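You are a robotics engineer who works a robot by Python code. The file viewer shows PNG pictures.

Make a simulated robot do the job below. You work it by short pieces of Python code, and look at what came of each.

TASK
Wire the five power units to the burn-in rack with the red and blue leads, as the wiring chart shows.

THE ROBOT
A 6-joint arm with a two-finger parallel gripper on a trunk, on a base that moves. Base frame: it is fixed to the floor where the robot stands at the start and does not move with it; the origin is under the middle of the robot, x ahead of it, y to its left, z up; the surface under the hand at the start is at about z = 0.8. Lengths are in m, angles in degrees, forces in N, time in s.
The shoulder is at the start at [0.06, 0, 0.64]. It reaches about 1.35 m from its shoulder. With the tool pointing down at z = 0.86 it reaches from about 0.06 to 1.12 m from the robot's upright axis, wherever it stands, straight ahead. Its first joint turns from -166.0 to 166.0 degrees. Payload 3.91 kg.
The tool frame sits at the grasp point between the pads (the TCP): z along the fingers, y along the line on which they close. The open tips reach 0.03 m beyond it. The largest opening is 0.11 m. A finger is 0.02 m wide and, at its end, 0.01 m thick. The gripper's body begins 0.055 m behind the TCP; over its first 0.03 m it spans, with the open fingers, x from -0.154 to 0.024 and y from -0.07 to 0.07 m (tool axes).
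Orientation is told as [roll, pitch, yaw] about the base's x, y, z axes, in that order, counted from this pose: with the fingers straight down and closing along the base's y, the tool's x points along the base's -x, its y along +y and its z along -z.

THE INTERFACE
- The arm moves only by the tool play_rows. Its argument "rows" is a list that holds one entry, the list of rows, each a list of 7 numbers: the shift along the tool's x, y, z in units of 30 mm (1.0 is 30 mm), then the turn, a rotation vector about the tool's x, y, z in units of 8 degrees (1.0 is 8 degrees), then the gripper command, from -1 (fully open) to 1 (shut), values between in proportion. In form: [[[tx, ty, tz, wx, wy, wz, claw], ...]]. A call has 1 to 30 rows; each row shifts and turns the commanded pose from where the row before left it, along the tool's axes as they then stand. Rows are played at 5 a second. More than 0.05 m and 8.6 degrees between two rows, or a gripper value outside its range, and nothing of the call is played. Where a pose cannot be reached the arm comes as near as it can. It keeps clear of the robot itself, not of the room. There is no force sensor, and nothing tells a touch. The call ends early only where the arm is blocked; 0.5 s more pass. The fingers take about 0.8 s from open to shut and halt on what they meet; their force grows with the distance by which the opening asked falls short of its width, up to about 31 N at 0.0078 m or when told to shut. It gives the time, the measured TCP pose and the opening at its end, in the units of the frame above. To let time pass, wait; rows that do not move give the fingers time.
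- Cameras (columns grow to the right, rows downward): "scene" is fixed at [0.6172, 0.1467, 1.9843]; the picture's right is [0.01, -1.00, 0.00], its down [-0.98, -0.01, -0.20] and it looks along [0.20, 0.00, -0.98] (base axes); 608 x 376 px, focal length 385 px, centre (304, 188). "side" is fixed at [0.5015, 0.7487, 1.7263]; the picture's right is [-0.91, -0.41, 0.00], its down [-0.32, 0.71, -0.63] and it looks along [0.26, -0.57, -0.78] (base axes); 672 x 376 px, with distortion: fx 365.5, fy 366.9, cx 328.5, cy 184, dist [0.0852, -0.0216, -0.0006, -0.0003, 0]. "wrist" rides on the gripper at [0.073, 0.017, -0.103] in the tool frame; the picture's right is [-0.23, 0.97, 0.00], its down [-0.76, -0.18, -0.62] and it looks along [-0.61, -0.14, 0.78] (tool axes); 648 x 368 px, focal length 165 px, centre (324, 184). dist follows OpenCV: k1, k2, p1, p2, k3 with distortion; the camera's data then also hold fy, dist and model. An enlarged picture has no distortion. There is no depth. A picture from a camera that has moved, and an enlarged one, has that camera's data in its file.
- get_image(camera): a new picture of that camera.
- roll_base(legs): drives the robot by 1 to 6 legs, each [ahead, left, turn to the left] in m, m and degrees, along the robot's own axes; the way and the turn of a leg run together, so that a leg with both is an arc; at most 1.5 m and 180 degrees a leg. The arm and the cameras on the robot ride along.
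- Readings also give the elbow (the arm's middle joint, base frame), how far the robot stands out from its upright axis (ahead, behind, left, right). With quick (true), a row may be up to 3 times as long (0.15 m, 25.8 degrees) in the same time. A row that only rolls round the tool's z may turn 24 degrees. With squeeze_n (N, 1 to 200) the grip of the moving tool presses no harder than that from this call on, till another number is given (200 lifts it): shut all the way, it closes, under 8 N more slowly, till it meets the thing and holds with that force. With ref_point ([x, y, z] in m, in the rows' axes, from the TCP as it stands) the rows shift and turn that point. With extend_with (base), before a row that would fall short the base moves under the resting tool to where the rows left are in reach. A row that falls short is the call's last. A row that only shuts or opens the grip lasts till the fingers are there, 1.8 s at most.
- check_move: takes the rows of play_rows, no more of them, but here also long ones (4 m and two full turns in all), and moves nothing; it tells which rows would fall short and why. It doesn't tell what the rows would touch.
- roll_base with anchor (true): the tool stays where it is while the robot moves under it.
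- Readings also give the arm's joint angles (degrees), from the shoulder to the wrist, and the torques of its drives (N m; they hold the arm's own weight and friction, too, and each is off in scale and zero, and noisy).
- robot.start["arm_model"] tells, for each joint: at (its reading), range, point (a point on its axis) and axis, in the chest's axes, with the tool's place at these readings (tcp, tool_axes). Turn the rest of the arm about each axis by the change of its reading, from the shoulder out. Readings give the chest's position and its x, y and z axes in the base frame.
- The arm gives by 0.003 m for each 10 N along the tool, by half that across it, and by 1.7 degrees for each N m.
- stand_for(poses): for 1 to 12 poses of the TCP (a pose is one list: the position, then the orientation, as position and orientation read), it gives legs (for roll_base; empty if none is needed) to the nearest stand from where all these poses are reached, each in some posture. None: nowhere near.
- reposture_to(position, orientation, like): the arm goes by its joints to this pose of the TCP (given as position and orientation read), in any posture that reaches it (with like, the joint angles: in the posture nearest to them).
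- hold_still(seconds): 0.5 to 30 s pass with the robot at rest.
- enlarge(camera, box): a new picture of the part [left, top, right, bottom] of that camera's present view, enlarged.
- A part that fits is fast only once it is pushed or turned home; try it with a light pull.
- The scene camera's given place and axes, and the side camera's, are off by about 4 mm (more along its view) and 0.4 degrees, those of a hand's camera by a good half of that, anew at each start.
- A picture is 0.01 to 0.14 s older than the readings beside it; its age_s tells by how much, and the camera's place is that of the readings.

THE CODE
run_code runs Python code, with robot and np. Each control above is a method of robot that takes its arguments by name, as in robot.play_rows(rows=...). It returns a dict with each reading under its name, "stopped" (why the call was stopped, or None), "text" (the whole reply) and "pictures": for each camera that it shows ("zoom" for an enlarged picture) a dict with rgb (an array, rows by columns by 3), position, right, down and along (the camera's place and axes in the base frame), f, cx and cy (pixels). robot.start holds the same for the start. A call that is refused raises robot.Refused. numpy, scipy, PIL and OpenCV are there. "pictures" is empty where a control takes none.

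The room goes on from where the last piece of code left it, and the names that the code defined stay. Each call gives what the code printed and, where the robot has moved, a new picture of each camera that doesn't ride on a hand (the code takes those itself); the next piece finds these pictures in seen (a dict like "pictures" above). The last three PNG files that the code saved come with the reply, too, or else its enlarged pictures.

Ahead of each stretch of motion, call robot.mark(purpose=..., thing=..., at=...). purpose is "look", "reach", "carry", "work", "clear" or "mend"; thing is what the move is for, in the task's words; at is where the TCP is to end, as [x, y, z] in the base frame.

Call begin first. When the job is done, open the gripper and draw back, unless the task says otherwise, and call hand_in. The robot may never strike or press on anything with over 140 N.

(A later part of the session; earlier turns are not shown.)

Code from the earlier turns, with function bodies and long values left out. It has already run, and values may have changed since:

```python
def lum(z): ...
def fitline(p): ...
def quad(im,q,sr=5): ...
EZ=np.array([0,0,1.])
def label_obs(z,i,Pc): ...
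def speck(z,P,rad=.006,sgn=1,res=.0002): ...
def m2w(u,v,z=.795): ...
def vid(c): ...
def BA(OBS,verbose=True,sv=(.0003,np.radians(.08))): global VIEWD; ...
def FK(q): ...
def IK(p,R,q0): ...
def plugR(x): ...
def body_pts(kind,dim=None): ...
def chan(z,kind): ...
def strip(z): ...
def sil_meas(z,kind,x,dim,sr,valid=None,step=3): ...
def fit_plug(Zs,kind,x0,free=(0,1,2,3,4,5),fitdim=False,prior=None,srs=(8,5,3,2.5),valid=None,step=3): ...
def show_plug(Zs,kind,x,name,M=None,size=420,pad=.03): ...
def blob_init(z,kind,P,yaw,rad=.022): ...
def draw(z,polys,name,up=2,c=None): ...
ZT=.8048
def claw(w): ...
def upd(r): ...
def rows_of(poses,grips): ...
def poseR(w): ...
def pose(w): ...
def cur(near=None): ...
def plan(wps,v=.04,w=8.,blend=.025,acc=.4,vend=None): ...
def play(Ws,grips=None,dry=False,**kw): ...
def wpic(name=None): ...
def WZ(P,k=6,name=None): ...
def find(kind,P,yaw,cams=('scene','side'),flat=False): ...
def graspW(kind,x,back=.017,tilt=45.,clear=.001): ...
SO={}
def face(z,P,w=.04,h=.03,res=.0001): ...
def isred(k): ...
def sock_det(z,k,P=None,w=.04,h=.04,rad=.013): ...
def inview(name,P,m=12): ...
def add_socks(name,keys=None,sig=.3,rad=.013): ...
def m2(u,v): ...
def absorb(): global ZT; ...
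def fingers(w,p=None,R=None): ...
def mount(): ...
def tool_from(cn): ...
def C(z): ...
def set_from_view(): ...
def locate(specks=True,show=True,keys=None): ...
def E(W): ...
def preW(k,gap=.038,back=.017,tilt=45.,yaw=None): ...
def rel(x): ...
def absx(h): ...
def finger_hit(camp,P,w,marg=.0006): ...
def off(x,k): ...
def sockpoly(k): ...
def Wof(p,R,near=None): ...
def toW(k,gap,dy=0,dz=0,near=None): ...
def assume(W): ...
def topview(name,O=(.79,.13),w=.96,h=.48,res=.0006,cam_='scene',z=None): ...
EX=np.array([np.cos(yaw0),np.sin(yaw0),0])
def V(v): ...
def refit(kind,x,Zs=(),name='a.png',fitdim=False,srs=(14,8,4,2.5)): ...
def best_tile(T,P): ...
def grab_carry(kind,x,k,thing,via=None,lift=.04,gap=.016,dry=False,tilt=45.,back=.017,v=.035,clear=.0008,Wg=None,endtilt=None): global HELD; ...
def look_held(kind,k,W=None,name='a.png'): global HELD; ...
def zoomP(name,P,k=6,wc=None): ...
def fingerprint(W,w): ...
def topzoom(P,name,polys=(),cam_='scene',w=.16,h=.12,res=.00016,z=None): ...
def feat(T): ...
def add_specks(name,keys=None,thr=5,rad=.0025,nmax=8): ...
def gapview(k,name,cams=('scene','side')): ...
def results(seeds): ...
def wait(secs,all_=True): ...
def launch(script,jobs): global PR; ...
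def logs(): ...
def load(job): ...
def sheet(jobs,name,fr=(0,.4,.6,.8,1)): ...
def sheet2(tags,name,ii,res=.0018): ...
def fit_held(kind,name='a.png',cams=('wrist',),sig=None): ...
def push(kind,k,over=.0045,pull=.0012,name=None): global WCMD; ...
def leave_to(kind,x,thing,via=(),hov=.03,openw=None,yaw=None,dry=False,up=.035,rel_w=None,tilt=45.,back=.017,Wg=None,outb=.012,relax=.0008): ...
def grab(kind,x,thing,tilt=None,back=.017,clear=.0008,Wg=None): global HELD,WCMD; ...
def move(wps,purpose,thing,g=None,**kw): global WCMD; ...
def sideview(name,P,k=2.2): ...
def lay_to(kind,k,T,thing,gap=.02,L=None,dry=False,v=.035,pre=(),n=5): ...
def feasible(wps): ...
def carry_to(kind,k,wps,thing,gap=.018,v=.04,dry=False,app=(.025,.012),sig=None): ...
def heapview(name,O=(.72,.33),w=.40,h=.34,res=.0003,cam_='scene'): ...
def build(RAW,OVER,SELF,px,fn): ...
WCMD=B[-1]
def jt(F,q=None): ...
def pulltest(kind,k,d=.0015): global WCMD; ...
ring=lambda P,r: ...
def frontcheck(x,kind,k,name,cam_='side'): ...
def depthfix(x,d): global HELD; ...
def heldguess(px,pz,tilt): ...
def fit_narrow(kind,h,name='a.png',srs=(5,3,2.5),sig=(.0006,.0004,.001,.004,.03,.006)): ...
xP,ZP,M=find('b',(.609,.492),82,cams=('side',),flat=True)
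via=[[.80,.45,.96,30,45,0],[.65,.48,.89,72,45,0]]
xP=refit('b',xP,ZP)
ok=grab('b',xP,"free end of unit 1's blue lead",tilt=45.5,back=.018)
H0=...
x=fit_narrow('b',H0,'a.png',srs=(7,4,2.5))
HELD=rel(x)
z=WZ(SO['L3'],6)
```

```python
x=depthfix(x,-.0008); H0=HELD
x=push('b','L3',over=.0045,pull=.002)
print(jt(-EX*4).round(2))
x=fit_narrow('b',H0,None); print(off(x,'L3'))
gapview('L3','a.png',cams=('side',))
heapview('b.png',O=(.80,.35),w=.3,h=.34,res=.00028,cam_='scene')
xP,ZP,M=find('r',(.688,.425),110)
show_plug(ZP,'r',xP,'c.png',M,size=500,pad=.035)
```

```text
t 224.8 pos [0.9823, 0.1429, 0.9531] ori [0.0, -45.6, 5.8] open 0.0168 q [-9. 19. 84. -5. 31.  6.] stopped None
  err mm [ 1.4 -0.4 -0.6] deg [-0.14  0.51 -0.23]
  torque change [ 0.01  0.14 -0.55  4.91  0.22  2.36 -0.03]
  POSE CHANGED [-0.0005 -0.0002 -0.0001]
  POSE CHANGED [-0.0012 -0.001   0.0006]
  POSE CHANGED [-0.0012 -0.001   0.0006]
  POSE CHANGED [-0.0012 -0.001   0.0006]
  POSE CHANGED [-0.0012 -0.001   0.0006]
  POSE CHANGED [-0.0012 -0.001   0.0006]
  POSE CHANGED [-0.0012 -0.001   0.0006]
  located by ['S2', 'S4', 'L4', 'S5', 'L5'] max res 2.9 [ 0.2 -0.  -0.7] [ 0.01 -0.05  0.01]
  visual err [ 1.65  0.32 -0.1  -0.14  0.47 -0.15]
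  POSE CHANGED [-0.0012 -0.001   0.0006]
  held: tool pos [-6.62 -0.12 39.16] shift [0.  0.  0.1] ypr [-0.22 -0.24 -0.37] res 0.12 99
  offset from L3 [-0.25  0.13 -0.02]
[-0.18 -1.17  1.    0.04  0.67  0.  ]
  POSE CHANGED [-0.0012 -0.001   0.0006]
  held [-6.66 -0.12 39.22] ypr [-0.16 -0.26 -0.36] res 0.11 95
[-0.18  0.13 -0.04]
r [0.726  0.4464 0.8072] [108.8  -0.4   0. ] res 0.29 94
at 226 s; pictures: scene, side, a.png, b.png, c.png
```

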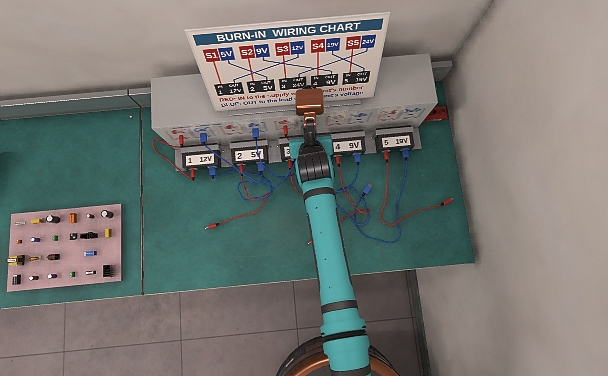

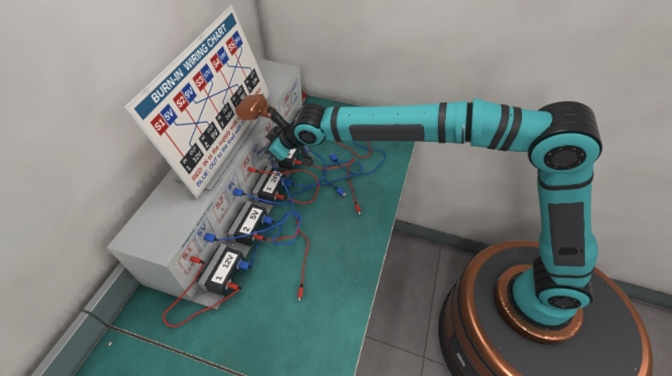

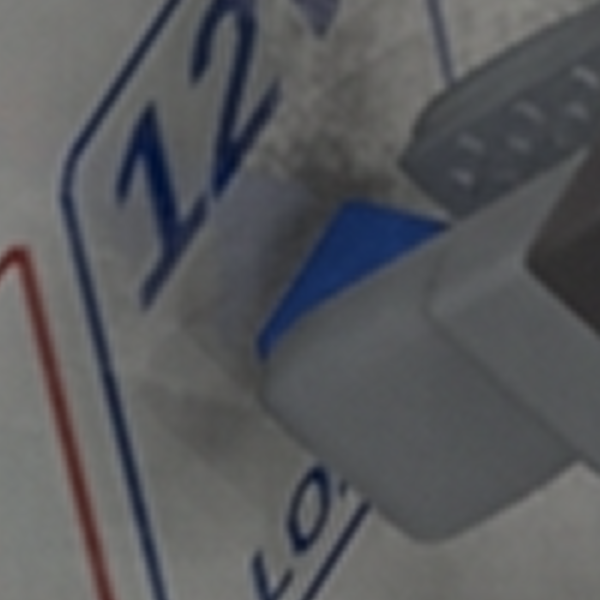

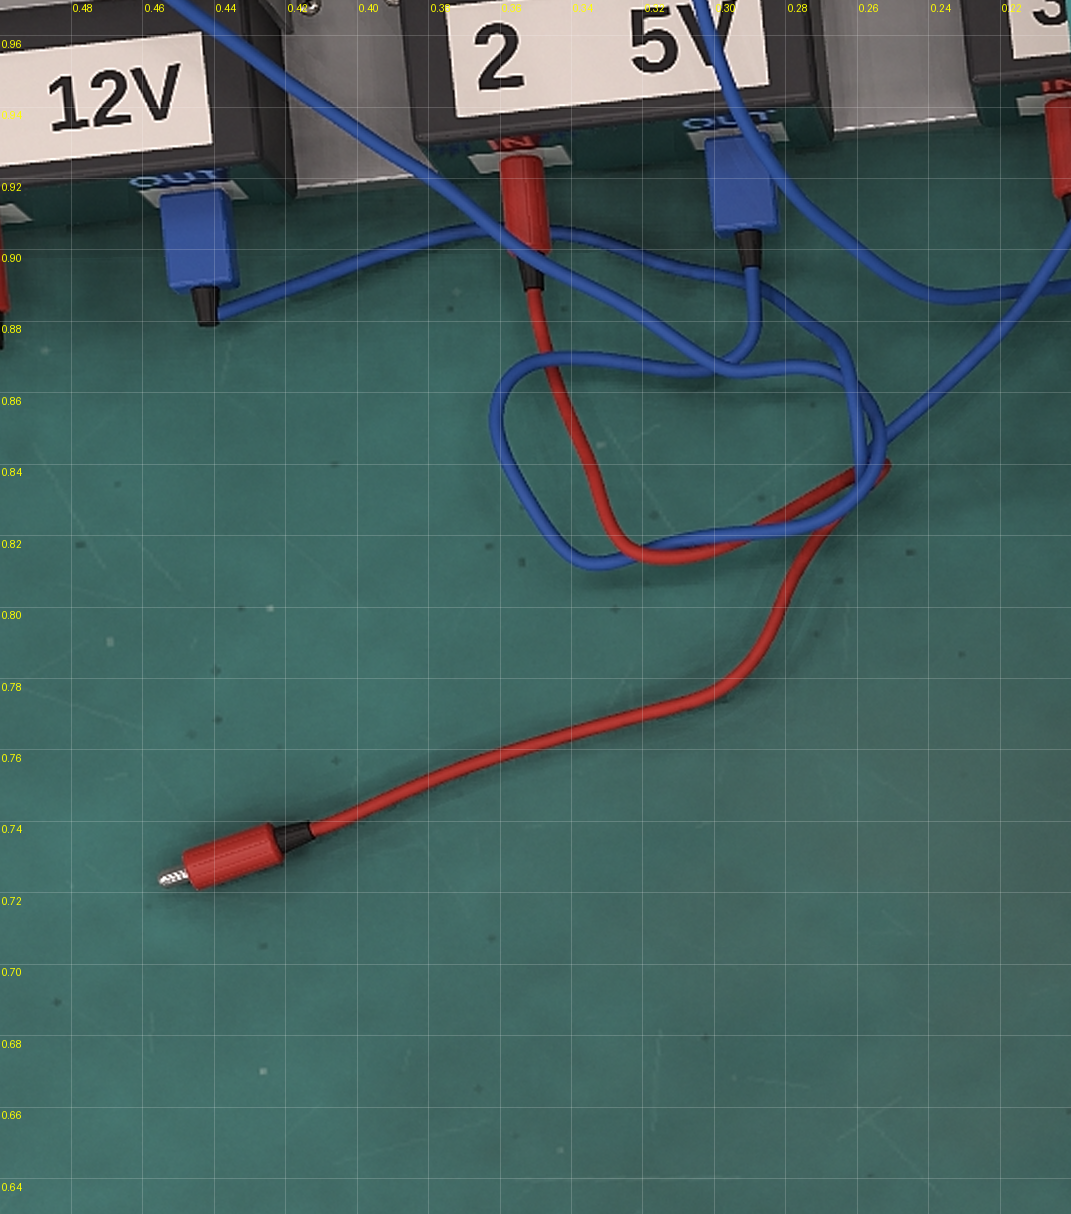

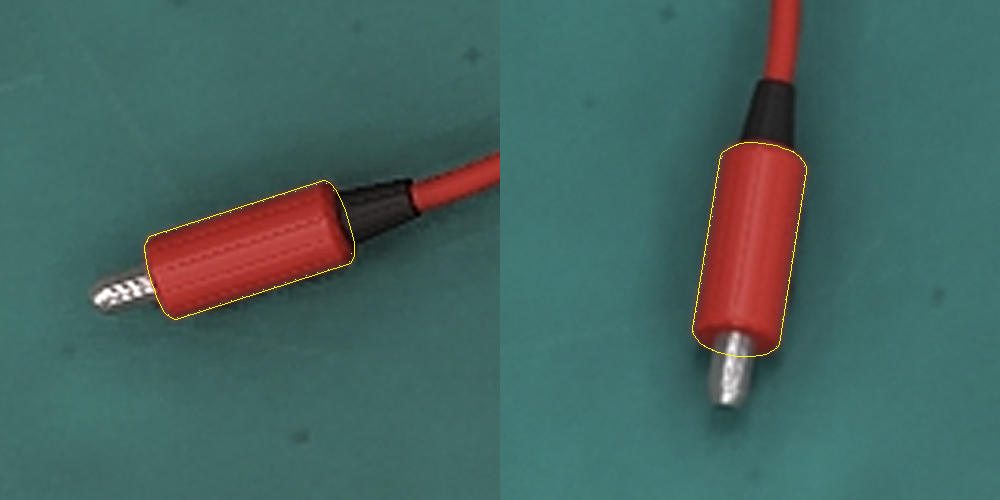

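```python
xP[2]=ZT+.0059; xP[4]=0
via=[[.86,.24,.965,38,45,0],[.755,.395,.895,95,45,0]]
leave_to('r',xP,"free end of unit 2's red lead",via=via,relax=.002,back=.018,up=.025,outb=.03,rel_w=.029)
xP=refit('r',xP,ZP)
gapview('L3','b.png')
```

```text
t 226.6 pos [0.9827, 0.1426, 0.9525] ori [0.2, -45.0, 5.8] open 0.0288 q [-9. 19. 84. -4. 31.  6.] stopped None
  err mm [-0.4 -0.9 -1.4] deg [-0.   -0.08 -0.09]
t 230.2 pos [0.7359, 0.4162, 0.8585] ori [-0.3, -44.8, 108.7] open 0.0242 q [ -21.   20.   93.   48.   72. -105.] stopped None
  err mm [-0.2  0.2 -1.7] deg [-0.26 -0.2  -0.21]
  located by ['t_z31', 't_z5', 't_z11', 't_z28', 't_z6', 't_z21', 't_z34', 't_z40'] max res 0.3 [ 0.9 -0.6  0.2] [-0.03  0.    0.02]
  visual err [-1.4   0.33 -0.36 -0.24 -0.2  -0.2 ]
  plug [0.7261 0.4464 0.8069] [108.6   0.2   0. ] moved [0.2 0.  0.1] res 0.23 213
at 230 s; pictures: scene, side, a.png, b.png
```

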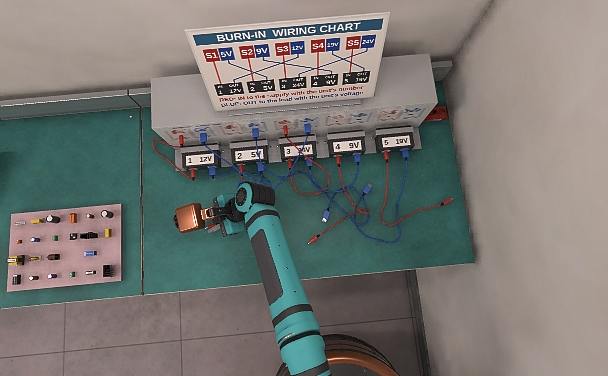

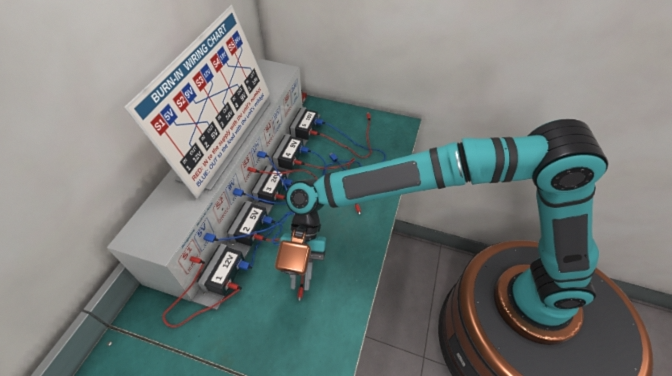

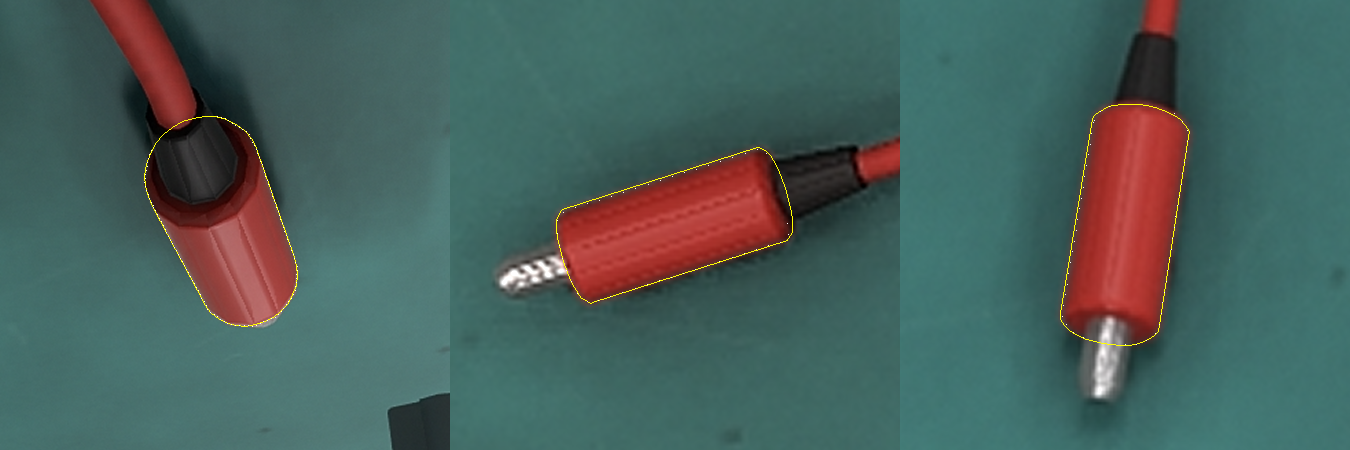

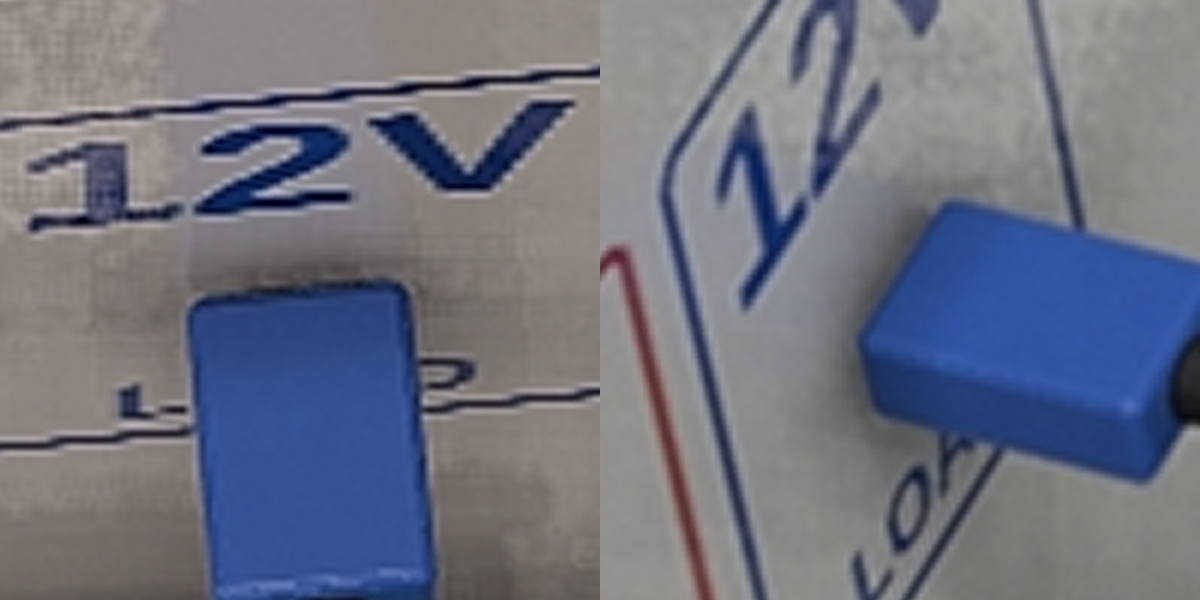

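```python
ok=grab('r',xP,"free end of unit 2's red lead",tilt=45.3,back=.018,clear=.001)
if ok:
    H0=HELD
    x=carry_to('r','S2',[WCMD+V(EZ*.04),[.78,.395,.93,65,45.5,0],[.875,.36,.96,14,45.5,0]],"unit 2's red lead to S2",gap=.02)
    frontcheck(x,'r','S2','b.png')
    z=WZ(SO['S2'],6); draw(z,[sockpoly('S2')],'c.png')
```

```text
t 231.6 pos [0.7379, 0.4156, 0.8287] ori [0.5, -45.4, 108.2] open 0.0103 q [ -21.   21.   95.   49.   70. -108.] stopped None
  err mm [ 1.4 -0.3 -1.4] deg [-0.04  0.1   0.35]
t 235.6 pos [0.9425, 0.3538, 0.9527] ori [0.2, -45.3, 6.1] open 0.0102 q [-25.  22.  81. -22.  36.  32.] stopped None
  err mm [ 1.8  0.1 -1.4] deg [ 0.19 -0.18  0.14]
  located by ['S4', 'L4', 'S5'] max res 2.5 [ 0.6 -0.2  0.4] [-0.01 -0.1  -0.  ]
  visual err [ 2.31  0.54 -1.46  0.03 -0.12  0.17]
  held: tool pos [-6.51  0.04 38.98] shift [-0.3 -0.3 -0.2] ypr [0.78 0.15 0.17] res 0.32 61
  offset from S2 [-17.62   0.04  -1.13]
at 236 s; pictures: scene, side, a.png, b.png, c.png
```

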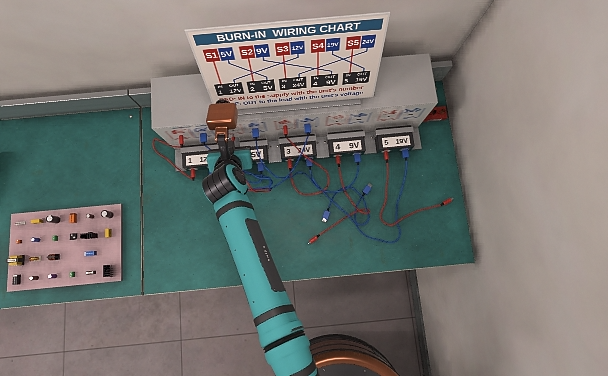

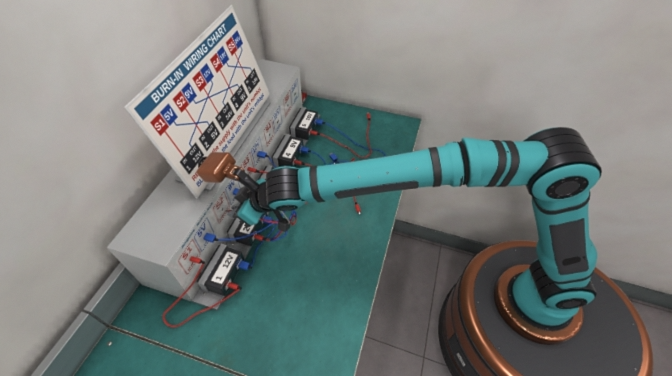

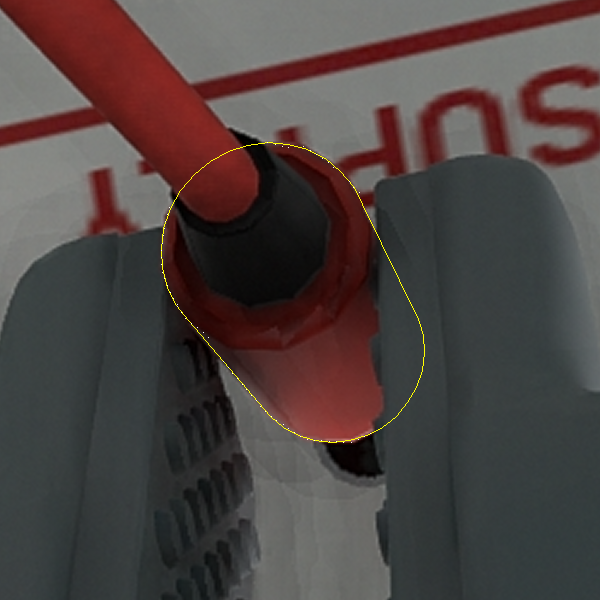

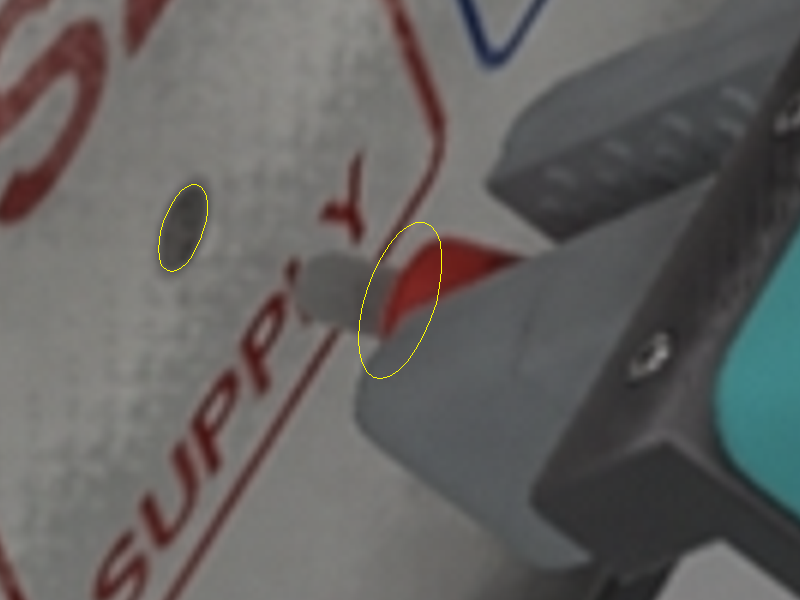

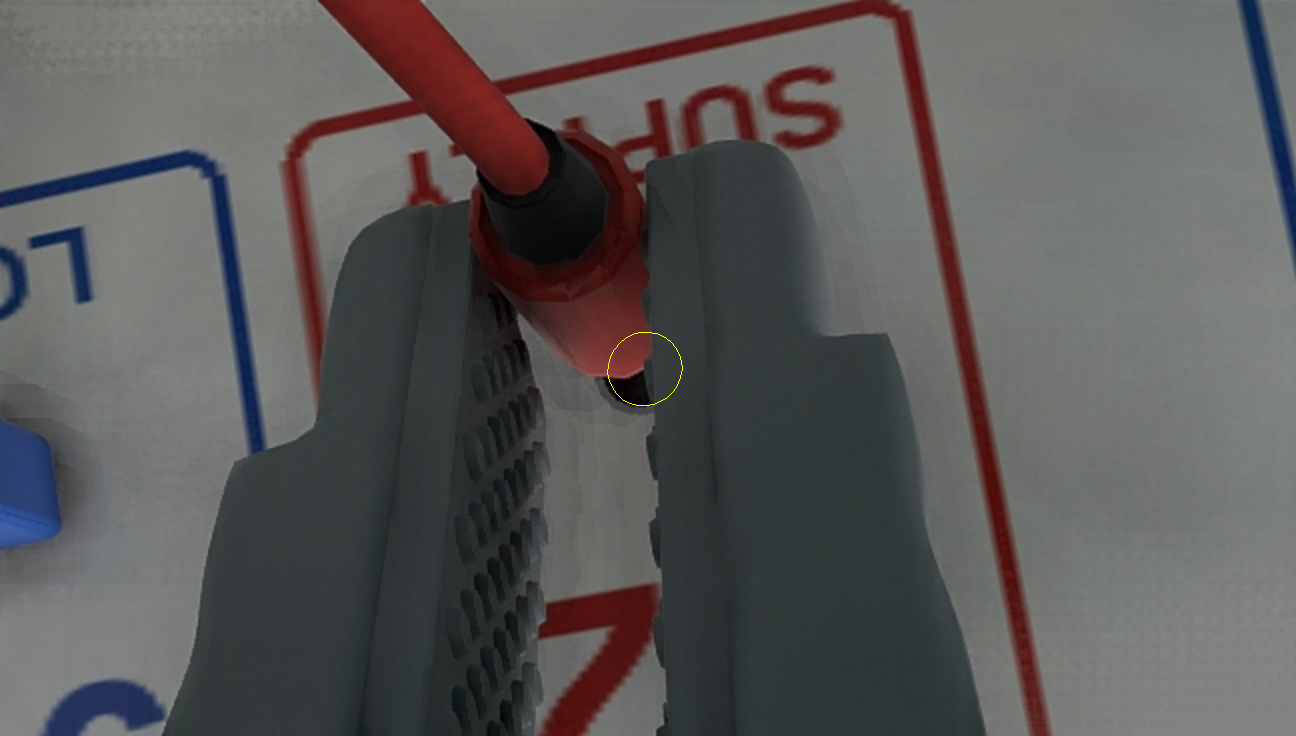

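```python
x=depthfix(x,-.0014); print(off(x,'S2')); H0=HELD
x=push('r','S2',over=.0046,pull=.0016)
print(jt(-EX*4).round(2))
gapview('S2','a.png',cams=('side',))
heapview('b.png',O=(.83,-.08),w=.52,h=.40,res=.0004,cam_='scene')
```

```text
[-18.96   0.18  -0.75]
t 238.1 pos [0.9623, 0.3569, 0.952] ori [0.0, -45.8, 5.5] open 0.0102 q [-24.  23.  78. -23.  36.  32.] stopped None
  err mm [ 2.2  0.6 -1.2] deg [0.2  0.29 0.  ]
  torque change [-1.83 -1.81  0.76  1.27  0.39  0.94 -0.03]
  located by ['S4'] max res 0.0 [-0.2  0.2 -0.4] [-0.05 -0.17 -0.05]
  visual err [ 2.52  0.05 -0.42 -0.05  0.3  -0.05]
  held: tool pos [-5.9  -0.05 37.8 ] shift [-0.1 -0.2  0. ] ypr [-0.78 -0.21 -0.05] res 0.35 62
  offset from S2 [ 0.98 -0.46 -0.32]
[-1.03 -1.11  0.88  0.21  0.57  0.  ]
at 238 s; pictures: scene, side, a.png, b.png
```

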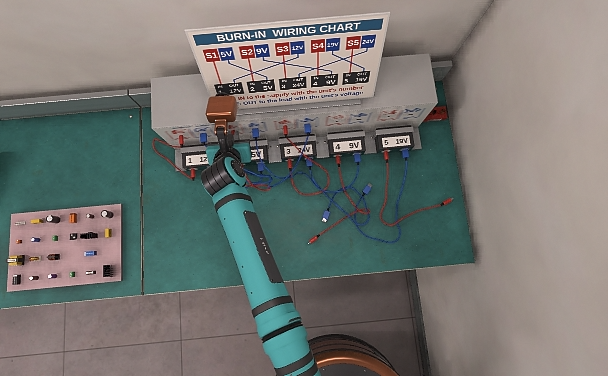

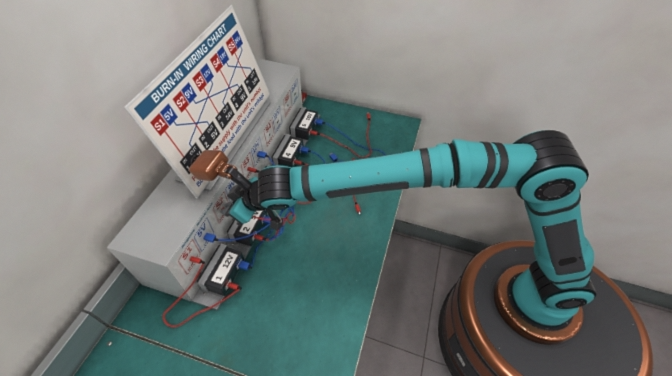

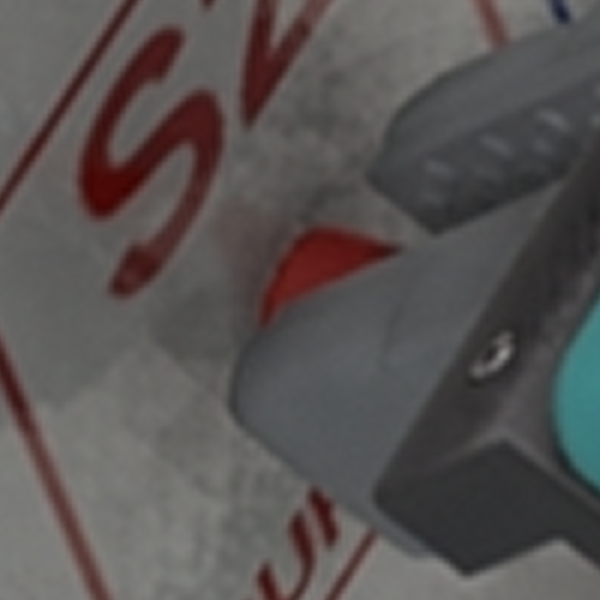

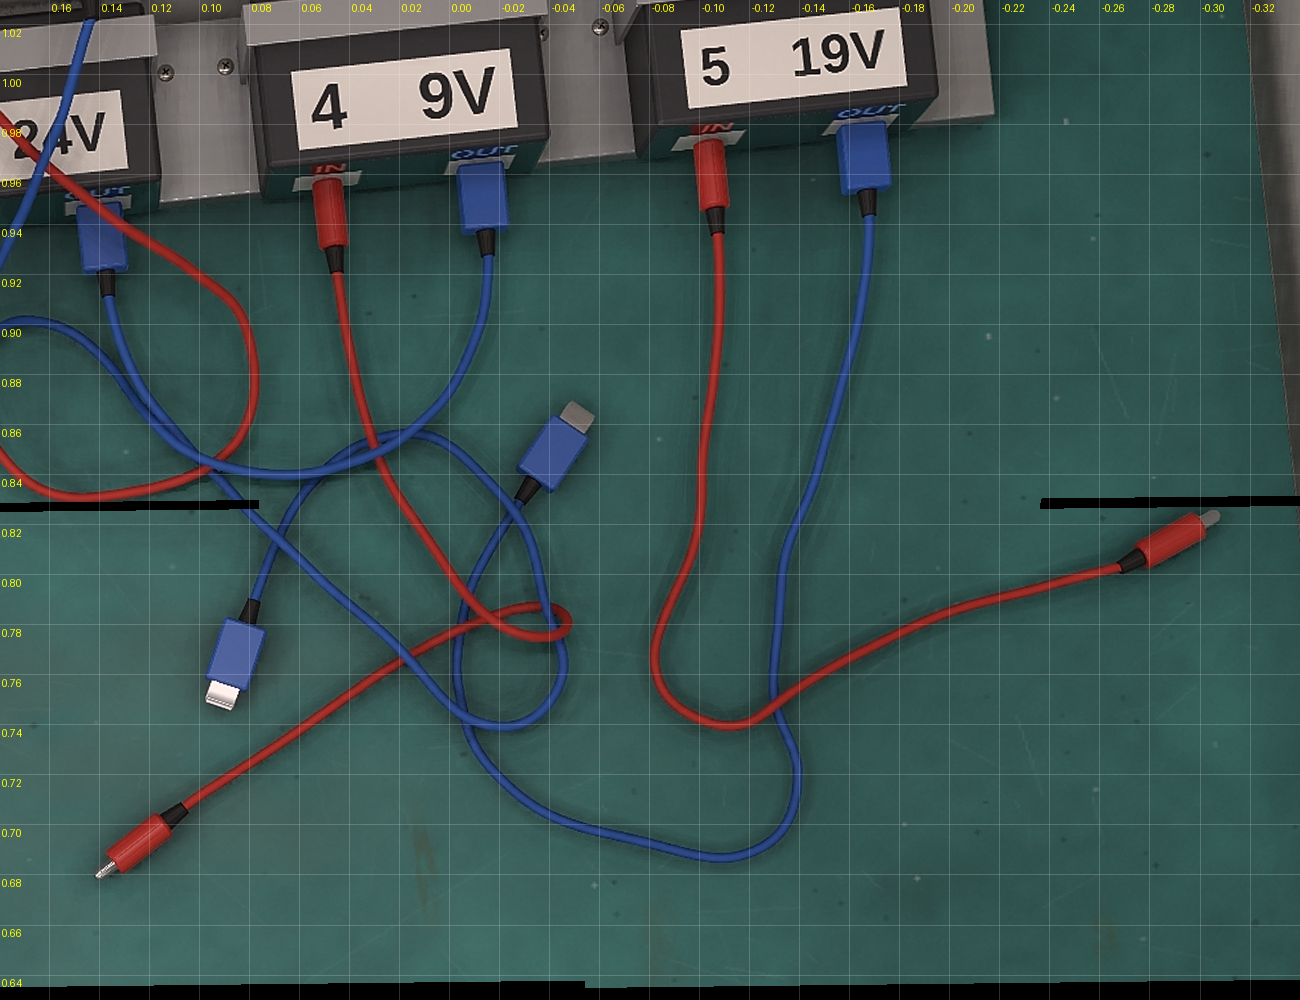

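```python
xP,ZP,M=find('b',(.849,-.041),-35)
via=[[.87,.28,.985,0,45,0],[.83,.04,.925,-25,45,0]]
Wg=graspW('b',xP,tilt=45.5-np.degrees(xP[4]),back=.018)
topzoom((.84,-.035),'c.png',polys=fingerprint(Wg,.03),w=.12,h=.09,res=.00012)
leave_to('b',xP,"free end of unit 5's blue lead",via=via,relax=.002,Wg=Wg.copy(),up=.025,outb=.03,rel_w=.023,hov=.035)
xP=refit('b',xP,ZP)
gapview('S2','b.png')
```

```text
b [ 0.8589 -0.048   0.8058] [-34.1  -0.4   0.3] res 0.07 98
t 238.7 pos [0.9619, 0.3572, 0.9523] ori [0.0, -45.3, 5.5] open 0.0235 q [-24.  24.  78. -23.  37.  32.] stopped None
  err mm [-0.4  0.6 -1.1] deg [ 0.2  -0.21  0.  ]
t 242.5 pos [0.8319, -0.0305, 0.8632] ori [-0.3, -45.5, -33.9] open 0.0305 q [ -5.   9. 108. -51.  35.  74.] stopped None
  err mm [-0.3 -0.7 -1.9] deg [-0.03 -0.35 -0.21]
  located by ['S4', 't_o', 't_z30', 't_z19', 't_z10', 't_b', 't_m', 't_z9', 't_z3'] max res 0.3 [-0.1  0.3  0.8] [ 0.02  0.04 -0.04]
  visual err [-1.12 -0.75 -0.95 -0.09 -0.2  -0.24]
  plug [ 0.859  -0.048   0.8063] [-33.7  -6.8   0.5] moved [0.1 0.  0.5] res 0.21 233
at 242 s; pictures: scene, side, c.png, a.png, b.png
```

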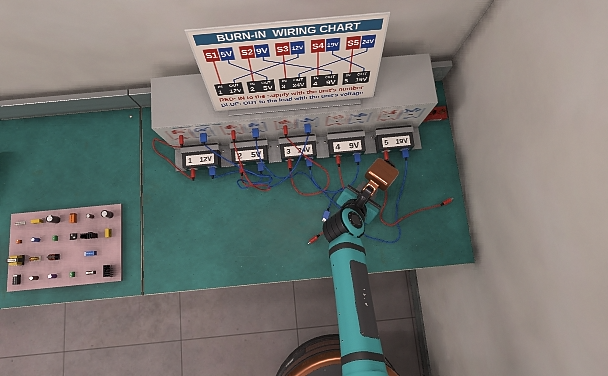

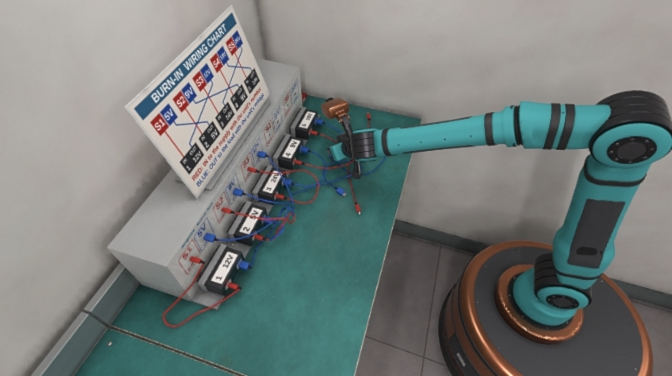

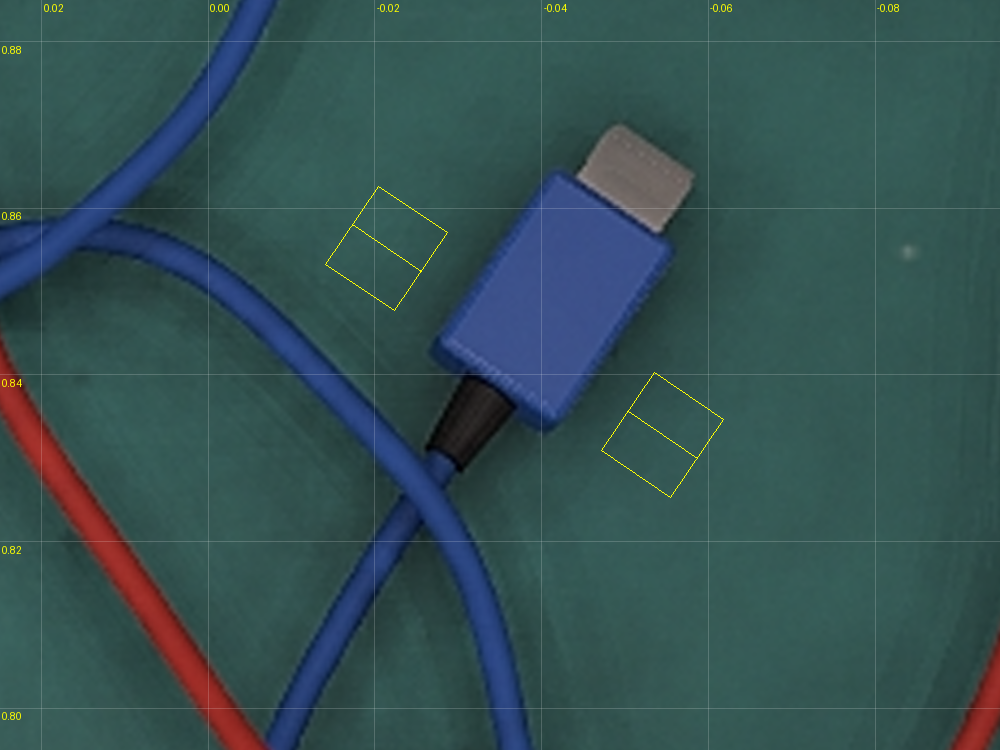

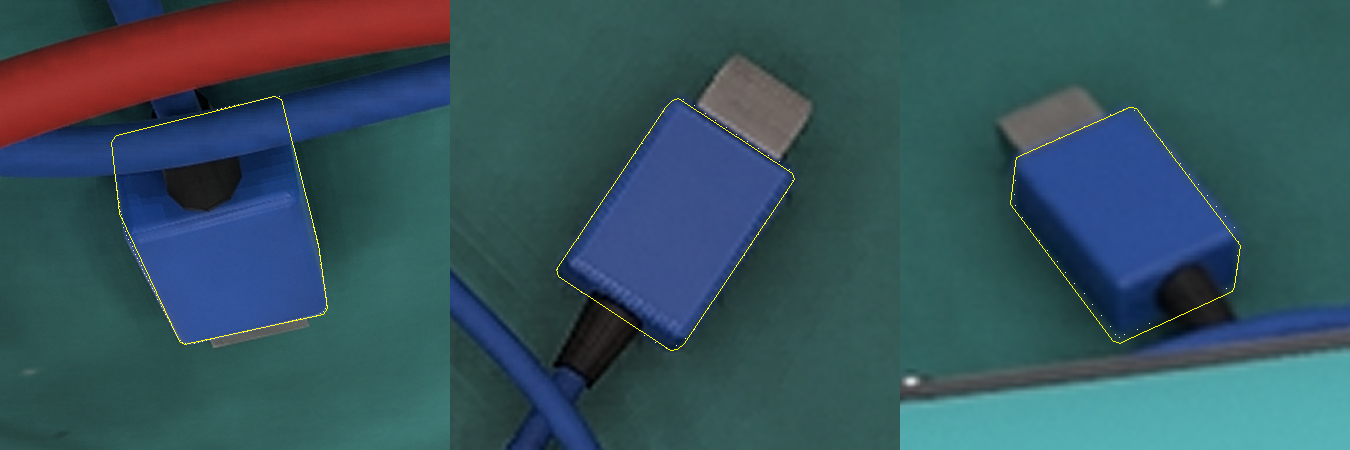

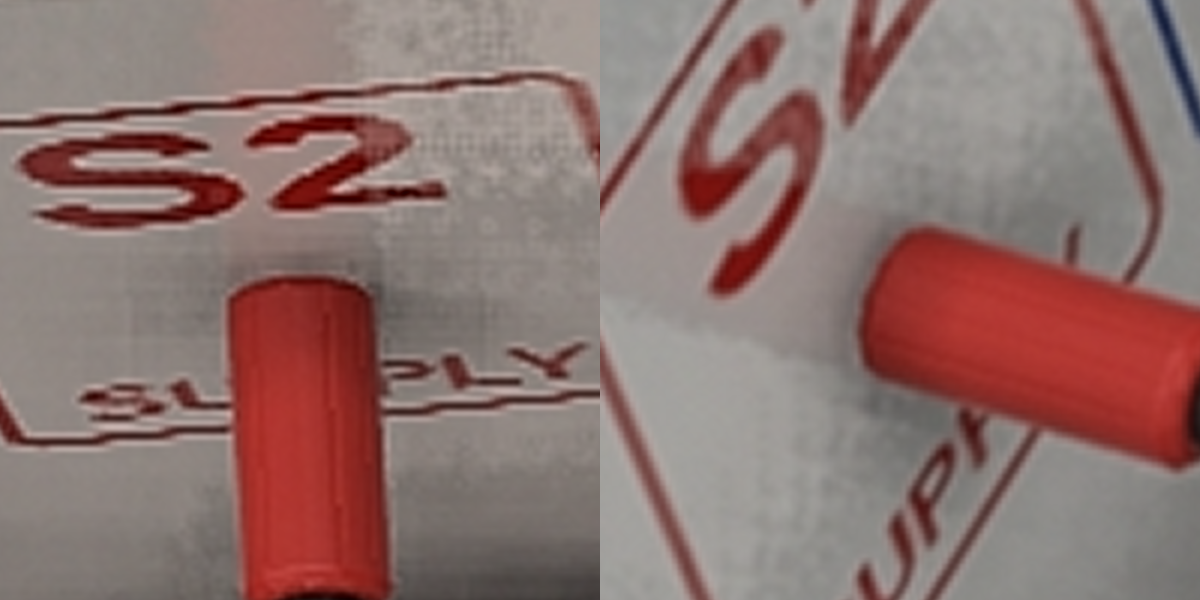

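```python
xP=np.r_[.8589,-.048,.8058,np.radians(-34.0),0,0]
ok=grab('b',xP,"free end of unit 5's blue lead",tilt=45.5,back=.018,clear=.001)
if ok:
    H0=HELD
    x=carry_to('b','L4',[WCMD+V([.003,-.005,.02]),[.85,-.10,.85,-34,45.5,0],[.86,-.165,.90,-25,45.5,0],[.885,-.09,.975,-5,45.5,0],[.925,-.02,.965,5,45.5,0]],"unit 5's blue lead to the 19 V load",gap=.02)
    x=fit_narrow('b',H0,'a.png',srs=(7,4,2.5)); HELD=rel(x); print(off(x,'L4'))
    frontcheck(x,'b','L4','b.png')
    z=WZ(SO['L4'],6); draw(z,[sockpoly('L4')],'c.png')
```

```text
t 244.1 pos [0.833, -0.03, 0.8303] ori [0.6, -45.7, -34.0] open 0.0168 q [ -4.  10. 110. -55.  32.  79.] stopped None
  err mm [1.1 0.1 0.3] deg [0.43 0.2  0.42]
t 247.3 pos [0.9787, -0.0081, 0.9566] ori [0.0, -45.8, 6.2] open 0.0168 q [  2.  18.  86.  11.  31. -15.] stopped None
  err mm [-0.4  0.4  2. ] deg [0.15 0.3  0.  ]
  located by ['S4', 'S5', 'L5'] max res 0.0 [0.1 0.2 0.5] [-0.05  0.04 -0.06]
  visual err [-0.11  0.93  2.49  0.11  0.43 -0.03]
  held: tool pos [-5.46  0.12 40.24] shift [-0.1 -0.2  0.2] ypr [ 0.64 -0.94  0.54] res 0.17 94
  offset from L4 [-19.82   0.79   2.58]
  held [-5.64  0.05 40.54] ypr [ 0.66 -1.04  0.6 ] res 0.18 95
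[-19.49   0.72   2.5 ]
at 247 s; pictures: scene, side, a.png, b.png, c.png
```

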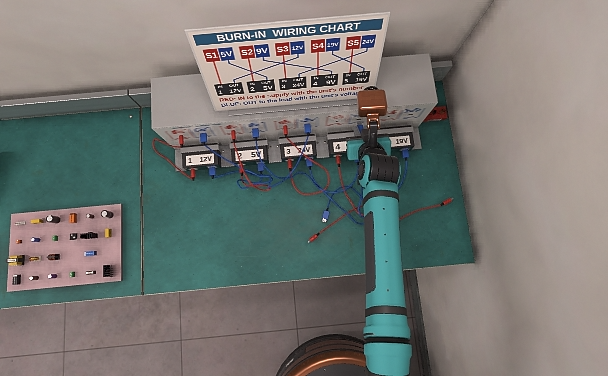

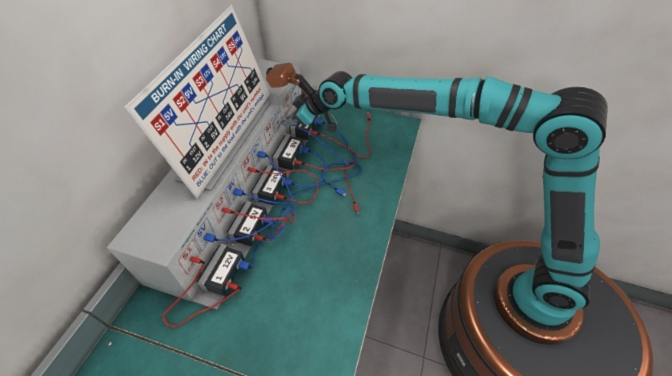

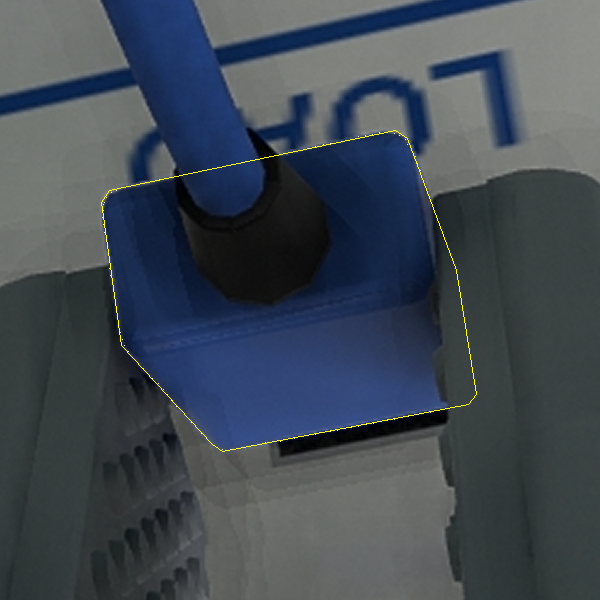

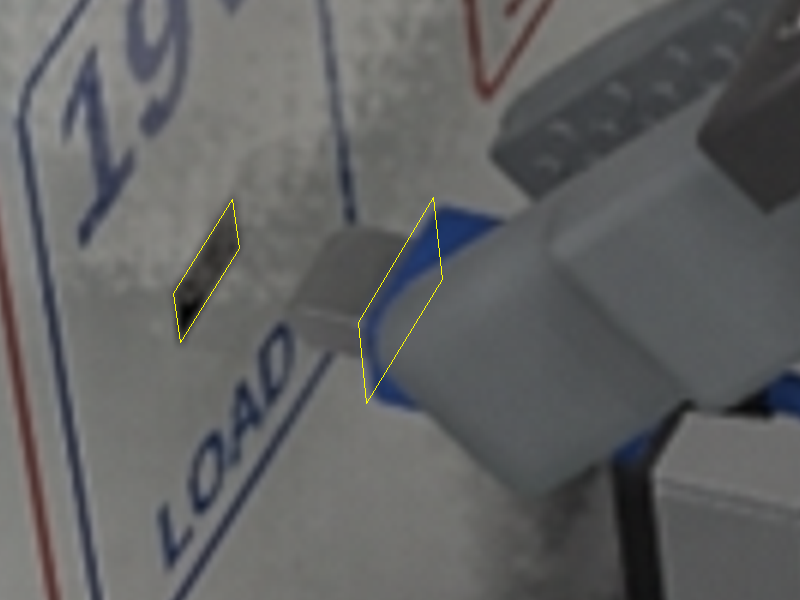

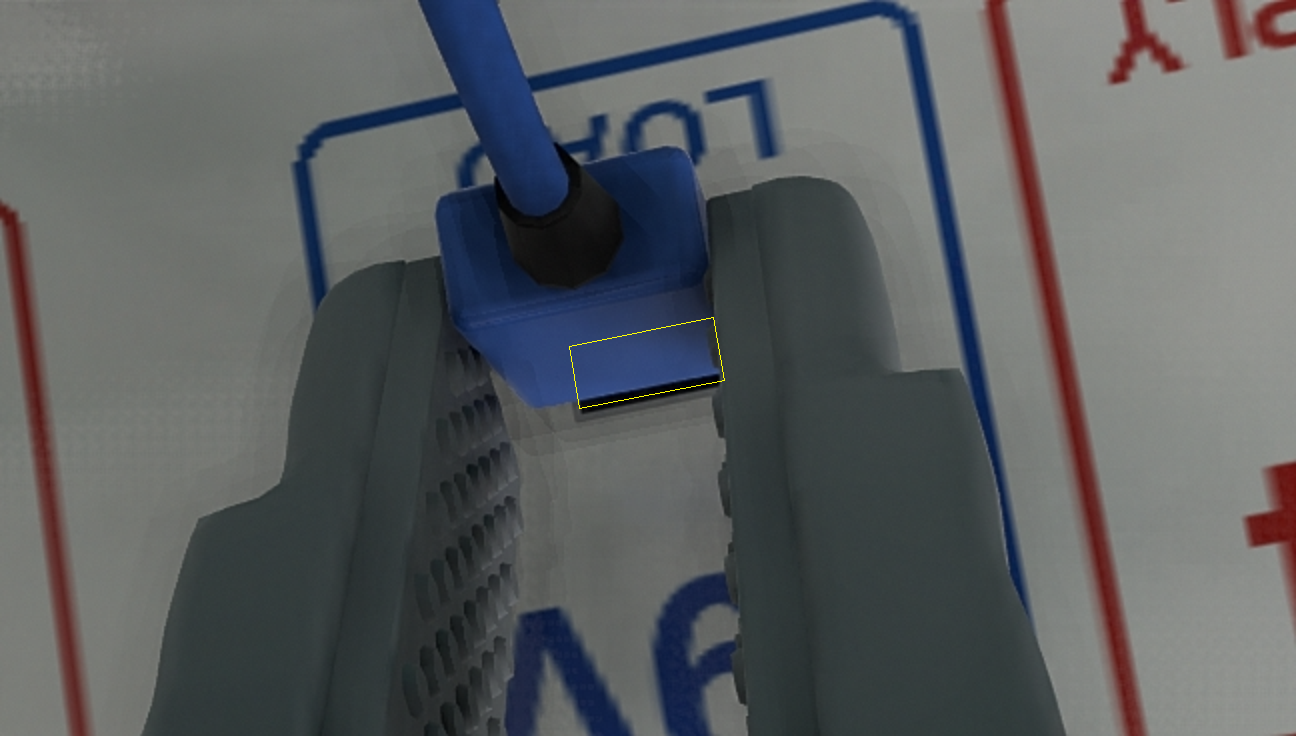

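```python
SO['L4'][2]=.9308
x=depthfix(x,-.0005); H0=HELD
x=push('b','L4',over=.0045,pull=.0018)
print(jt(-EX*4).round(2))
x=fit_narrow('b',H0,None); print(off(x,'L4'))
gapview('L4','a.png',cams=('side',))
heapview('b.png',O=(.81,-.05),w=.52,h=.36,res=.0004,cam_='side')
xP,ZP,M=find('b',(.768,.088),165)
show_plug(ZP,'b',xP,'c.png',M,size=500,pad=.035)
```

```text
t 249.7 pos [0.9991, -0.0062, 0.954] ori [-0.6, -45.1, 6.0] open 0.0168 q [  1.  20.  83.   9.  32. -13.] stopped None
  err mm [ 1.7 -0.3 -1.3] deg [0.07 0.2  0.22]
  torque change [-0.51 -0.4  -0.09  2.38  0.08  1.3  -0.03]
  located by ['S4', 'S5', 'L5'] max res 0.1 [-0.3  0.1  0.5] [-0.01  0.04  0.02]
  visual err [ 1.29  0.37 -0.44  0.16  0.12  0.18]
  held: tool pos [-5.89  0.06 39.81] shift [-0.5 -0.  -0.3] ypr [-0.02 -1.79 -0.14] res 0.09 104
  offset from L4 [-0.34  0.25  0.14]
[ 0.42 -1.17  0.98 -0.08  0.66  0.  ]
  held [-5.99  0.08 39.96] ypr [ 0.14 -1.87  0.07] res 0.11 103
[-0.16  0.26  0.11]
b [0.7559 0.09   0.8057] [165.8   1.1  -0.9] res 0.1 96
at 250 s; pictures: scene, side, a.png, b.png, c.png
```

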